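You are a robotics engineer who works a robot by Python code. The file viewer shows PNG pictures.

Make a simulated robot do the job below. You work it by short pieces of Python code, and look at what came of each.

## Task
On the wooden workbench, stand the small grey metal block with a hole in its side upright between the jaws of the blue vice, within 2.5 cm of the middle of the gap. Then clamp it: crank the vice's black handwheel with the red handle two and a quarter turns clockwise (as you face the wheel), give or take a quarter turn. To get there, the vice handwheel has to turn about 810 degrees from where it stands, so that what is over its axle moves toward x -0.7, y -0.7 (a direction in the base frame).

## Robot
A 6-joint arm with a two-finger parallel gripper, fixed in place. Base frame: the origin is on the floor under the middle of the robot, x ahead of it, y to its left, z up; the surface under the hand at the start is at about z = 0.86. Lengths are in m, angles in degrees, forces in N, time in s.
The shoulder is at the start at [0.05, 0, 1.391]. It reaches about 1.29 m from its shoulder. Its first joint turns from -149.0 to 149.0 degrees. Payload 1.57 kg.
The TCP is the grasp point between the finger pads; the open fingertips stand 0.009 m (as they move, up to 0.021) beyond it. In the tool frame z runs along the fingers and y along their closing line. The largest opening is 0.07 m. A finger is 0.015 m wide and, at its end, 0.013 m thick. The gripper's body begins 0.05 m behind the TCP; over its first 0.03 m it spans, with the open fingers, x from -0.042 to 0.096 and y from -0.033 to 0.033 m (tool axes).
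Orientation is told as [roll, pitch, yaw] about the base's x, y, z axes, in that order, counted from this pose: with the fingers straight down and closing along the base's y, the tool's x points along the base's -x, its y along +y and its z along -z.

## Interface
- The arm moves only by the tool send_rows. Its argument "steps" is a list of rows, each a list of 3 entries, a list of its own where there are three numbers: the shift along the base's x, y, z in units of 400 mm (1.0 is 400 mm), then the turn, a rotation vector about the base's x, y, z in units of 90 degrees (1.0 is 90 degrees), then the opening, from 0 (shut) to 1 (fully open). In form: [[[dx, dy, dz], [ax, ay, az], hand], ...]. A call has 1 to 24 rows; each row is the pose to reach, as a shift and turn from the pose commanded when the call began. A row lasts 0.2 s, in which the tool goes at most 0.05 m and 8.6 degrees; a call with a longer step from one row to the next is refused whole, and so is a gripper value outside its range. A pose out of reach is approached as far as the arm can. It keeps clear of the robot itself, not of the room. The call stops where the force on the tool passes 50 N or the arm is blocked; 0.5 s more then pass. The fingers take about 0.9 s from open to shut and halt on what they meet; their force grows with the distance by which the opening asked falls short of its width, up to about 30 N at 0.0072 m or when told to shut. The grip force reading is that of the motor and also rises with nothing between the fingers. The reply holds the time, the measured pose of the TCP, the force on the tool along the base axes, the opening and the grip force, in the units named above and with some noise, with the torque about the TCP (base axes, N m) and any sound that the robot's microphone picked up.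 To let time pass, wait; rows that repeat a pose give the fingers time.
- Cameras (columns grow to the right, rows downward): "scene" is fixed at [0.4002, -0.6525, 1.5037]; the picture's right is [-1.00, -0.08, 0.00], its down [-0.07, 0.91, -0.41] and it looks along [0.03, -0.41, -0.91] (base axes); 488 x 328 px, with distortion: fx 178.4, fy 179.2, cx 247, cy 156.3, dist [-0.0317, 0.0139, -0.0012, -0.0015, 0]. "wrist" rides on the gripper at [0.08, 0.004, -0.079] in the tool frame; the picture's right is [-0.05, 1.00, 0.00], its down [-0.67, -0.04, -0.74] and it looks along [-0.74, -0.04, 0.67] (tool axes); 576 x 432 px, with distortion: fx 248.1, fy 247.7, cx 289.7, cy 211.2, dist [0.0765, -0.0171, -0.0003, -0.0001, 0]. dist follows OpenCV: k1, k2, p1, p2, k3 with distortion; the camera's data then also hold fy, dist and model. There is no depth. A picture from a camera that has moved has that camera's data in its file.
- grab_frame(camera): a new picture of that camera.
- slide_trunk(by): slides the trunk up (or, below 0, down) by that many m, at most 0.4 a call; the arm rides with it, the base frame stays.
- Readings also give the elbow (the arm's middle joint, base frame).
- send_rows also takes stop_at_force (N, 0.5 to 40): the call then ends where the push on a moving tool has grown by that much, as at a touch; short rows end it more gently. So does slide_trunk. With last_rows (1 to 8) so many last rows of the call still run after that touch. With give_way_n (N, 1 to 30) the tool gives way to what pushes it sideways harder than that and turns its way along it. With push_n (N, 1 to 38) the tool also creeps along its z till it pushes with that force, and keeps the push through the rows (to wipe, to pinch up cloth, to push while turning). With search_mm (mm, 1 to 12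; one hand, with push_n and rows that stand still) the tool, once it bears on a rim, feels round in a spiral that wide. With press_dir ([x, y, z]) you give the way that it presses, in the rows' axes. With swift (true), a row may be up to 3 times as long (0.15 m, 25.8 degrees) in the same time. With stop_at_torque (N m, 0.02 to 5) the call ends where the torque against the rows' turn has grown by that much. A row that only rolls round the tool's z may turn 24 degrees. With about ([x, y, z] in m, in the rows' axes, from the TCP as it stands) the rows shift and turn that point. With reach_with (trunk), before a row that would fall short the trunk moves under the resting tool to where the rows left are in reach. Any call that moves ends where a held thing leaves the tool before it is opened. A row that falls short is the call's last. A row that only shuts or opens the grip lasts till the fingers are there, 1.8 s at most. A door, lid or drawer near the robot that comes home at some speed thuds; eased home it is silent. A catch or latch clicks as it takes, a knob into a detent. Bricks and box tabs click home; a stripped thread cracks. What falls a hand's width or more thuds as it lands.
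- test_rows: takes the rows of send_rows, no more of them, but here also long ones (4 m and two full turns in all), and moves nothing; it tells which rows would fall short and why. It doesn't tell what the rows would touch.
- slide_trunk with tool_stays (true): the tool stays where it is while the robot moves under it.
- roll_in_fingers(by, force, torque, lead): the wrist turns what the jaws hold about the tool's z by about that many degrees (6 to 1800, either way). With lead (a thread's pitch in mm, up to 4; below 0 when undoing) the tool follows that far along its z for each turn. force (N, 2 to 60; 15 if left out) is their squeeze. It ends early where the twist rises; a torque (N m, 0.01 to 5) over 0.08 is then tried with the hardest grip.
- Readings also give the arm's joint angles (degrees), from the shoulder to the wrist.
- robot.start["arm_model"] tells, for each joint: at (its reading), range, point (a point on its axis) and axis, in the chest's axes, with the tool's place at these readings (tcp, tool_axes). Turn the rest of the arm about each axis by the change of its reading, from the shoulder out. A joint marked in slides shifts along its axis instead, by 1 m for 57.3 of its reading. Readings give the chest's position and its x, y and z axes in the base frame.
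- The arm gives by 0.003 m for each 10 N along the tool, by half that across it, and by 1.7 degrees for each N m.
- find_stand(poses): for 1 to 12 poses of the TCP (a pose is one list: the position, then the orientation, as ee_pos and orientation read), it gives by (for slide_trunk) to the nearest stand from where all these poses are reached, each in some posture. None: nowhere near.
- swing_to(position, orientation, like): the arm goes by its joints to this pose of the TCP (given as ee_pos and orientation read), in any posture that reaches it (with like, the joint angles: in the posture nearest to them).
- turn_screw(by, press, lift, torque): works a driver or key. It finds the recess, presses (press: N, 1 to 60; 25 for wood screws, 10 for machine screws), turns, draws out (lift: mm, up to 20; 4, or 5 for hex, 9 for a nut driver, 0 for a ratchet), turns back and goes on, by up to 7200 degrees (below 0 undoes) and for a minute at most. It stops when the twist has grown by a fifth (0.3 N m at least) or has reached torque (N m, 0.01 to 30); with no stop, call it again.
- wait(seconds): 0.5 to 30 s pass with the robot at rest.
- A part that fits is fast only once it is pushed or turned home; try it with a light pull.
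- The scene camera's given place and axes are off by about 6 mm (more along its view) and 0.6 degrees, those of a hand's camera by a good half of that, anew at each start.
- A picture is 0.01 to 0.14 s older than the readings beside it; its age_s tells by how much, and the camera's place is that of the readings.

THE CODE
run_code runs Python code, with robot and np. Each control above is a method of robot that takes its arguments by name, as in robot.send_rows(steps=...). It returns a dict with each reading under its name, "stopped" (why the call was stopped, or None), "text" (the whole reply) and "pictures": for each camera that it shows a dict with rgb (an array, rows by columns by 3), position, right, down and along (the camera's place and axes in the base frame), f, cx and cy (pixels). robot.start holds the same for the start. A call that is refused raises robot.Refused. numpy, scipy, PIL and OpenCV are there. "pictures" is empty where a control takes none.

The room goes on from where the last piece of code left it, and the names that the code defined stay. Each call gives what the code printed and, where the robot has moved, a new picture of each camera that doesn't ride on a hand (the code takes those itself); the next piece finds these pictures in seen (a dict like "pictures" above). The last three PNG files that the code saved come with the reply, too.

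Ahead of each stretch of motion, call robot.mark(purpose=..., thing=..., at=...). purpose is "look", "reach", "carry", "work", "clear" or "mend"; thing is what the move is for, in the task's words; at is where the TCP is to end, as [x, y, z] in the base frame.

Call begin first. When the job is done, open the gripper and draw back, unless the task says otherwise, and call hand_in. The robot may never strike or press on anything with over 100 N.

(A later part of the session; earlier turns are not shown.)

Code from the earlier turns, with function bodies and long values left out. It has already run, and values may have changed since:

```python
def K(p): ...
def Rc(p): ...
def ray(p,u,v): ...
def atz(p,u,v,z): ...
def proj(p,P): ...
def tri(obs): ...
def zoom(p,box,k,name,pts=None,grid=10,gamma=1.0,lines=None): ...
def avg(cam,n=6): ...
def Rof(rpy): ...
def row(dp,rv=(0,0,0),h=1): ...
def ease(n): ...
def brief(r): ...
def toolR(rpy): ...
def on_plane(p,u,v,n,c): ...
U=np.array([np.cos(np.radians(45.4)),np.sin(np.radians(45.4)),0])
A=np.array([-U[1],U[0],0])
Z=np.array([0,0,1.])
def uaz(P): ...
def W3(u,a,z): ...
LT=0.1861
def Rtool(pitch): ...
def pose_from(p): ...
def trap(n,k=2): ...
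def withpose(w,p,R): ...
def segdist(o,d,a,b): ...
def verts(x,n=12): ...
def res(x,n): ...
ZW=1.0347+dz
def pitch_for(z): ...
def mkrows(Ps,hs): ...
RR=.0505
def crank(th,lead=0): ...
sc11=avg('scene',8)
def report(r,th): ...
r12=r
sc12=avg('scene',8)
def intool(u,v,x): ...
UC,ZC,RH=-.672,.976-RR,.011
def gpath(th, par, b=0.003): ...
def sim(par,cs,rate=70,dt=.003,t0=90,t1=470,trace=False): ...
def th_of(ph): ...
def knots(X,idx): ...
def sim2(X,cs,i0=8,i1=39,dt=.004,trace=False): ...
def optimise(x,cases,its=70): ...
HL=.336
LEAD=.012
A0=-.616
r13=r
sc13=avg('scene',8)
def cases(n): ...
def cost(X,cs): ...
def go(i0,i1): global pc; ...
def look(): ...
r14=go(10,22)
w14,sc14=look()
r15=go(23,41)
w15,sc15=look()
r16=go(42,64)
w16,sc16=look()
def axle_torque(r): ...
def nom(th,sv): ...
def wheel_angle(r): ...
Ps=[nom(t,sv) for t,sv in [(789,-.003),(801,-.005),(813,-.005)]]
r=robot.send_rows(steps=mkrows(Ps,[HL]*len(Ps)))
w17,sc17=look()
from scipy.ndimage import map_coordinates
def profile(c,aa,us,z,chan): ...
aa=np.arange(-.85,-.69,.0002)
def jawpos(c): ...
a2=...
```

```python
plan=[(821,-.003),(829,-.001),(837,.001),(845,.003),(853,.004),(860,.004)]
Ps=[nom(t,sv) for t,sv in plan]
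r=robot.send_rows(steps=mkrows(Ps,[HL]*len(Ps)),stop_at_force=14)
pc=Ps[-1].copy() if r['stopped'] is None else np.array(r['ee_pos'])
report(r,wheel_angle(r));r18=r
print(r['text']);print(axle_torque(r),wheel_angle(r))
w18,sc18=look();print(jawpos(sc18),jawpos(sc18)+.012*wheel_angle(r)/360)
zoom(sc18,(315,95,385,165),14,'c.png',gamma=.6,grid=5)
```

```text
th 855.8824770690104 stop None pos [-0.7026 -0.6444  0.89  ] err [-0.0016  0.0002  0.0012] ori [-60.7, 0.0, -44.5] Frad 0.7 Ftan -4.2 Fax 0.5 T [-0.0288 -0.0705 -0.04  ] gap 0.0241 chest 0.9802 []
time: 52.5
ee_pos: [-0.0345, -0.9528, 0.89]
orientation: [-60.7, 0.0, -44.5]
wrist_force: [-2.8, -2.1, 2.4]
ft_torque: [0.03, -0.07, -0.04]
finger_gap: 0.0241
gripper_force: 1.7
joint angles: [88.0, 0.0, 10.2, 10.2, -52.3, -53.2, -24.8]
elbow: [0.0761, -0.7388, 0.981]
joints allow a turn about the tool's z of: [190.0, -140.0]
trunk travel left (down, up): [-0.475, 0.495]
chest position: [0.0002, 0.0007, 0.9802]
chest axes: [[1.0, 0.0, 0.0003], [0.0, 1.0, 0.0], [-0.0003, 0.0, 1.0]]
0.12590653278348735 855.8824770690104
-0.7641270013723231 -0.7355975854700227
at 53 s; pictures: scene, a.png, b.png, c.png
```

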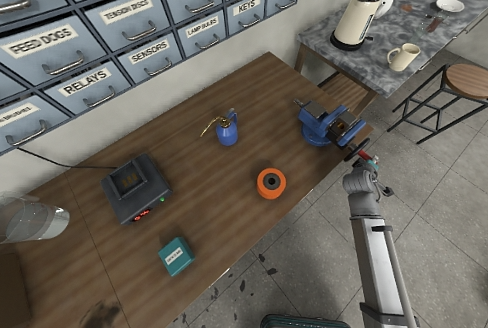

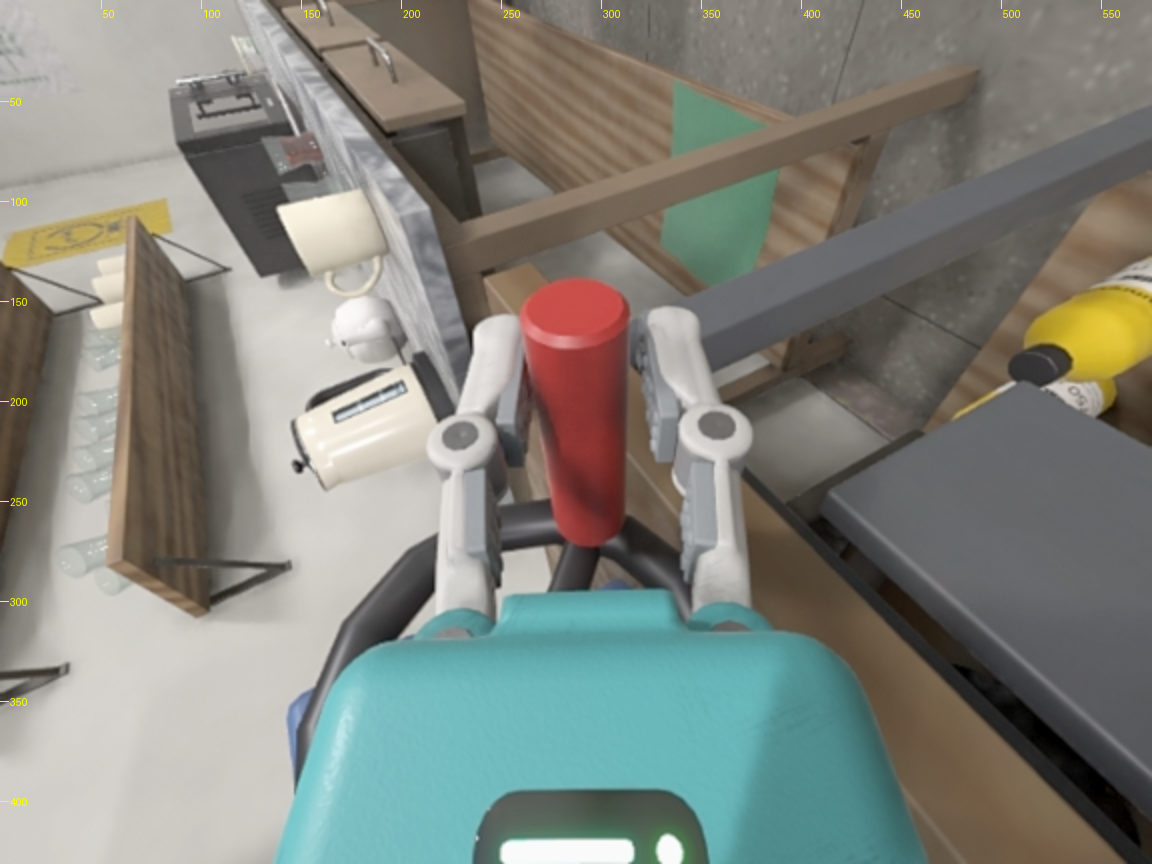

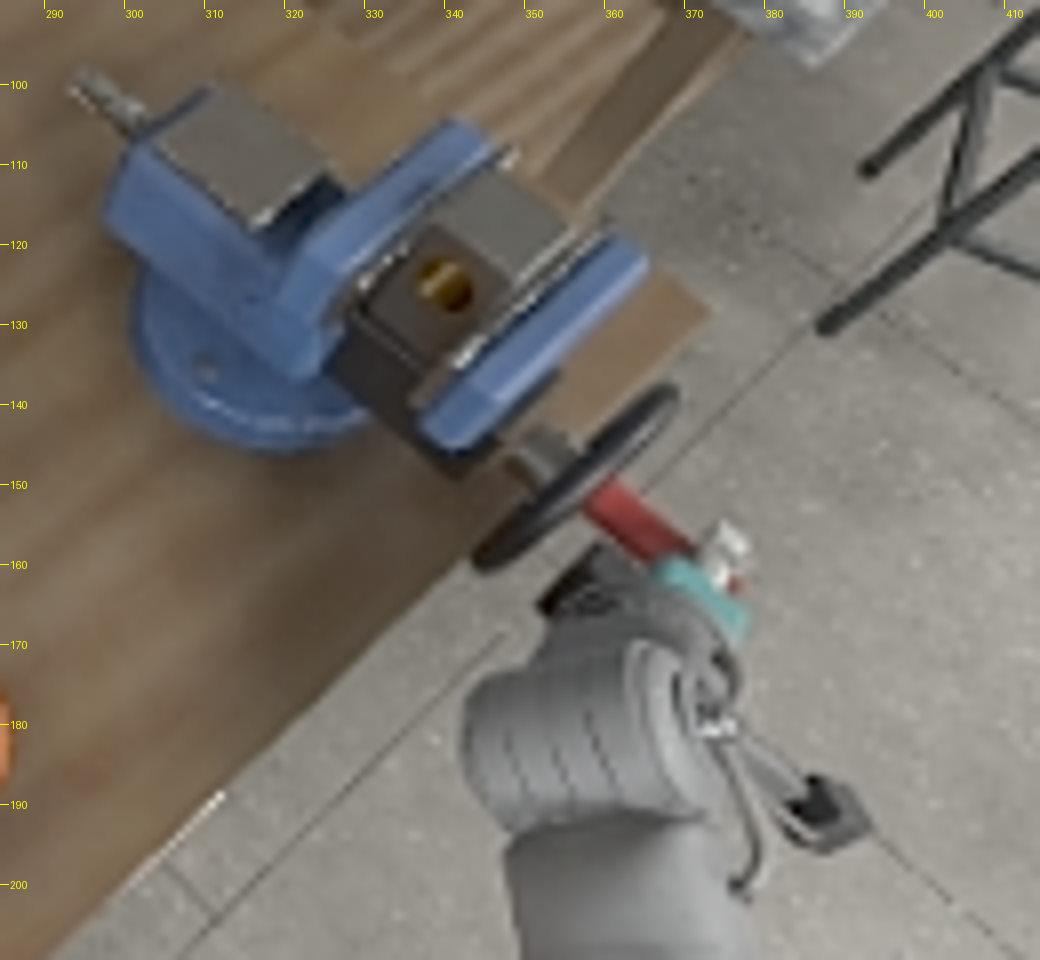

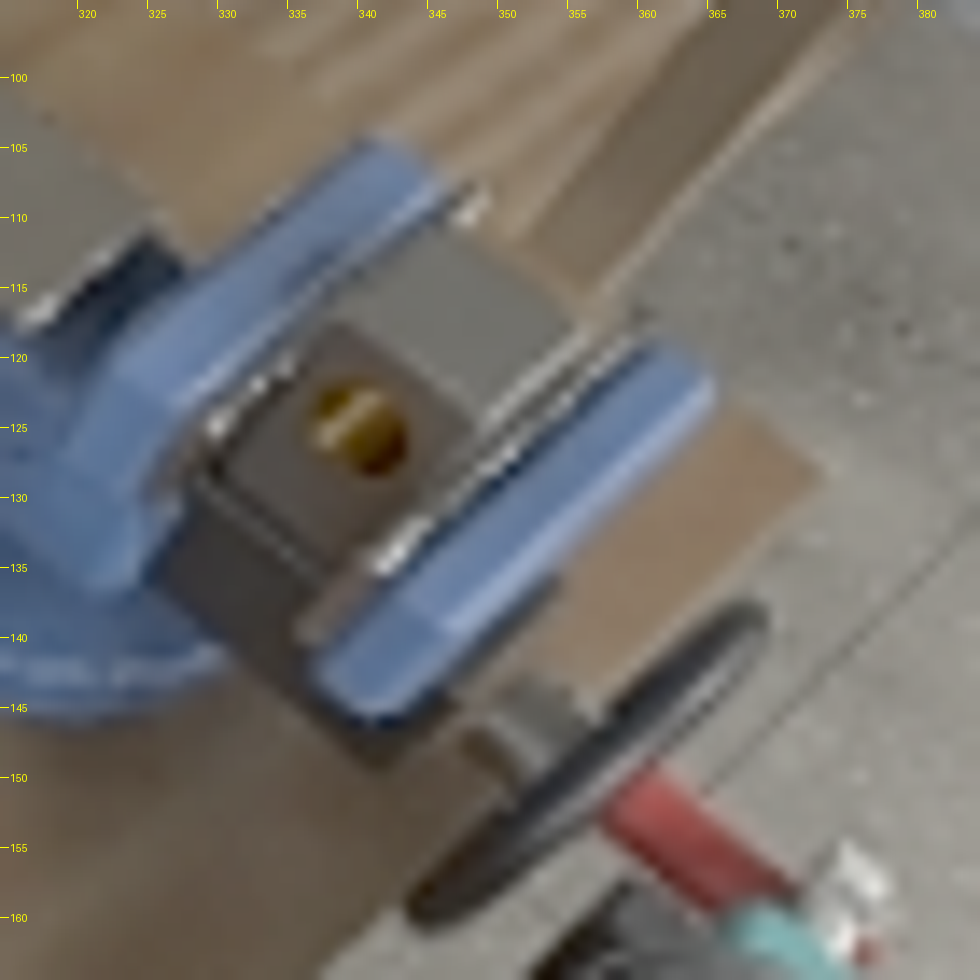

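```python
E=pc+A*.13+U*.02+Z*.03
robot.mark(purpose='clear',thing='vice handwheel',at=list(map(float,E)))
Ps=[pc.copy()]+[pc+A*.13*t+(U*.02+Z*.03)*t**3 for t in ease(6)]
rows=mkrows(Ps,[.55]+[1]*6);print(robot.test_rows(steps=rows)['text'])
r=robot.send_rows(steps=rows);pc=Ps[-1].copy();brief(r)
w19,sc19=look();print(jawpos(sc19))
q=withpose(w19,pc,Rtool(pitch_for(pc[2])))
ts=[810,825,840,855,870,885,900]
pts=proj(q,[W3(-.672-RR*np.sin(np.radians(t)),-.5955-.0266,.9236+RR*np.cos(np.radians(t))) for t in ts]);print(dict(zip(ts,pts.round(1))))
zoom(w19,(0,0,576,432),2,'a.png',grid=50,gamma=.7,pts=pts)
zoom(sc19,(0,0,488,328),3,'c.png',grid=50)
```

```text
every row is in reach
{'stopped': None, 'time': 55.2, 'ee_pos': [-0.1123, -0.845, 0.9191], 'orientation': [-70.8, 0.1, -44.8], 'wrist_force': [0.5, 0.0, 0.9], 'ft_torque': [0.05, 0.01, -0.03], 'finger_gap': 0.0697, 'gripper_force': 0.1, 'joint angles': [93.1, 0.0, 6.9, 6.9, -62.3, -45.2, -20.3], 'chest position': [0.0002, 0.0007, 0.9801]}
-0.7641033598437563
{810: array([275.8, 255.3]), 825: array([290.5, 252.2]), 840: array([305.5, 252.5]), 855: array([320.2, 256.3]), 870: array([334.1, 263.4]), 885: array([346.5, 274. ]), 900: array([356.7, 287.9])}
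at 55 s; pictures: scene, b.png, a.png, c.png
```

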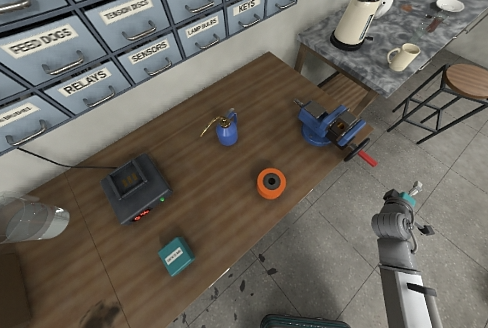

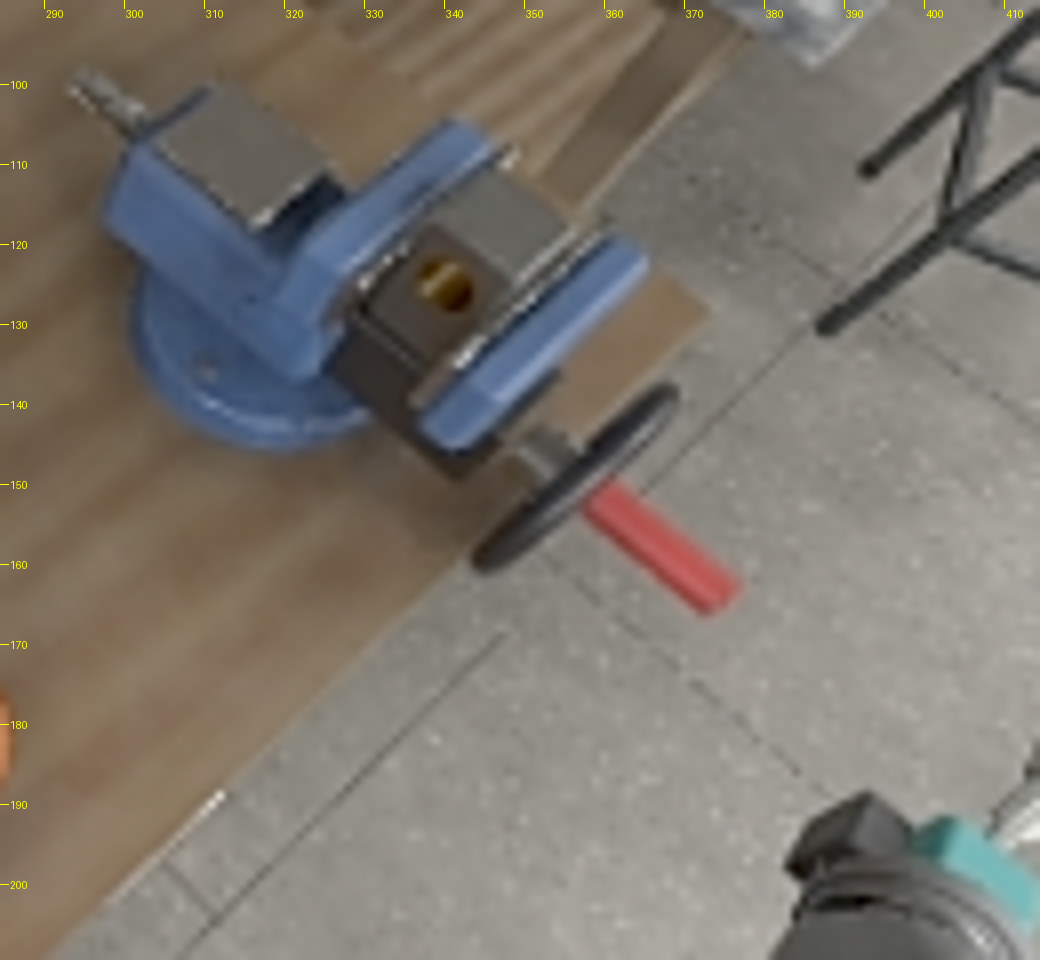

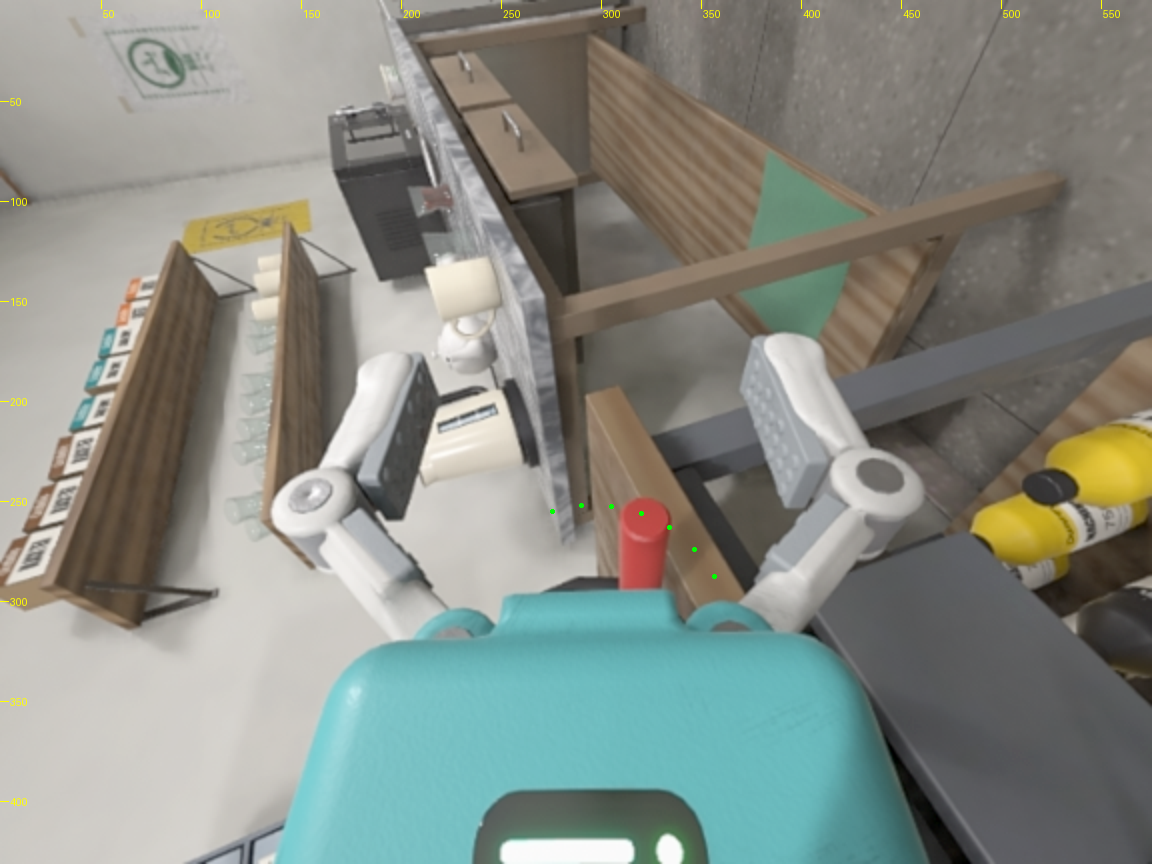

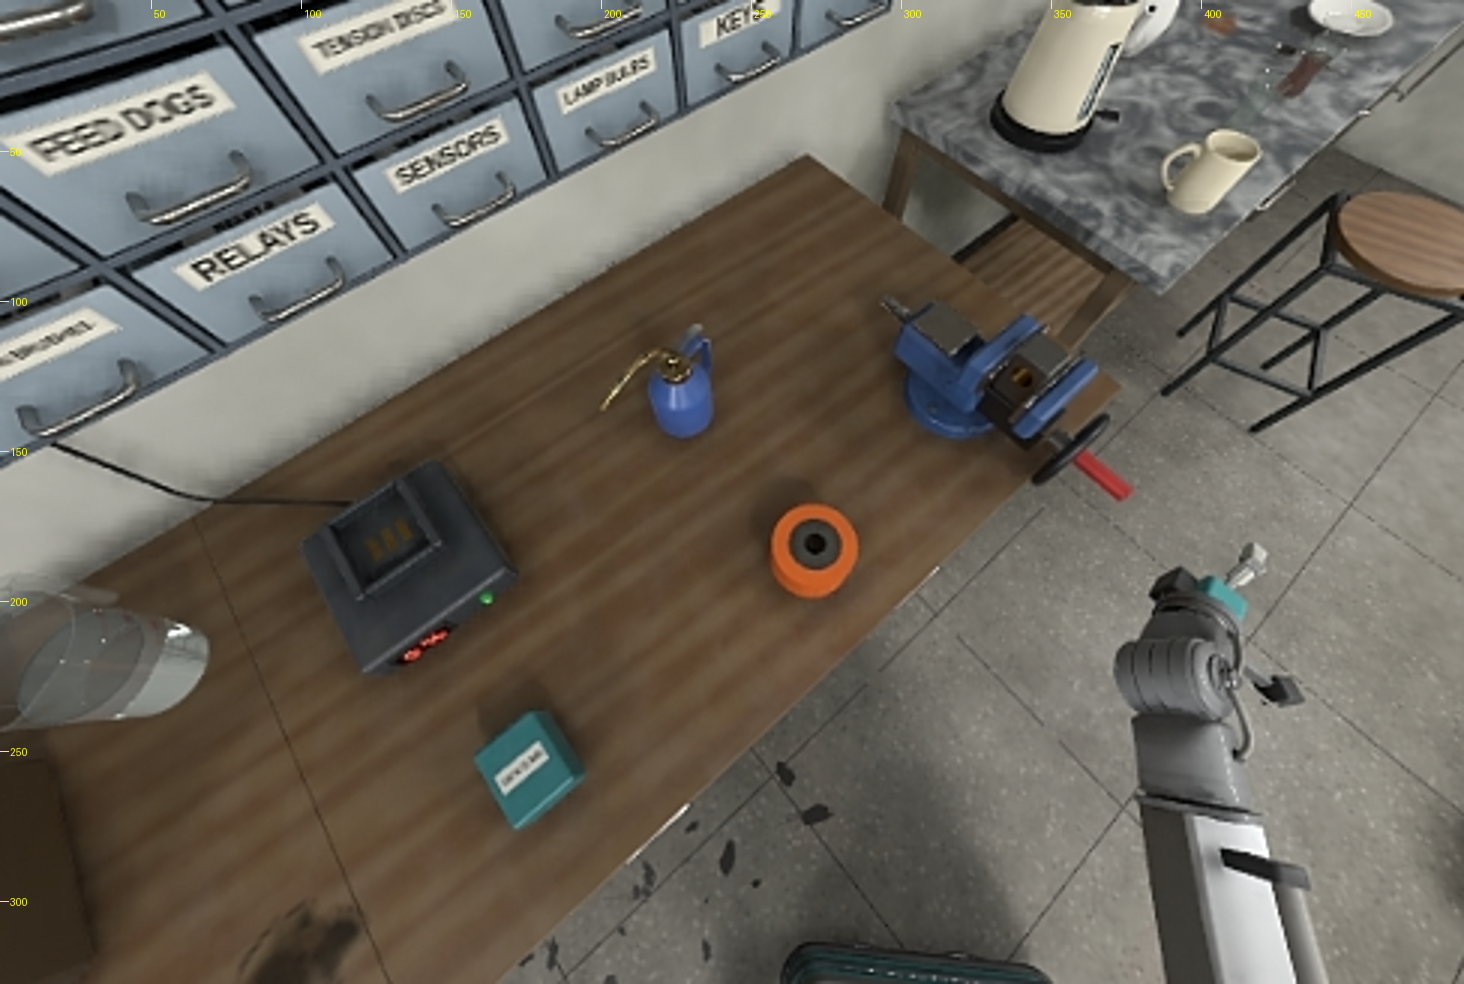

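Request:
hand_in()

```text
Handed in.
```

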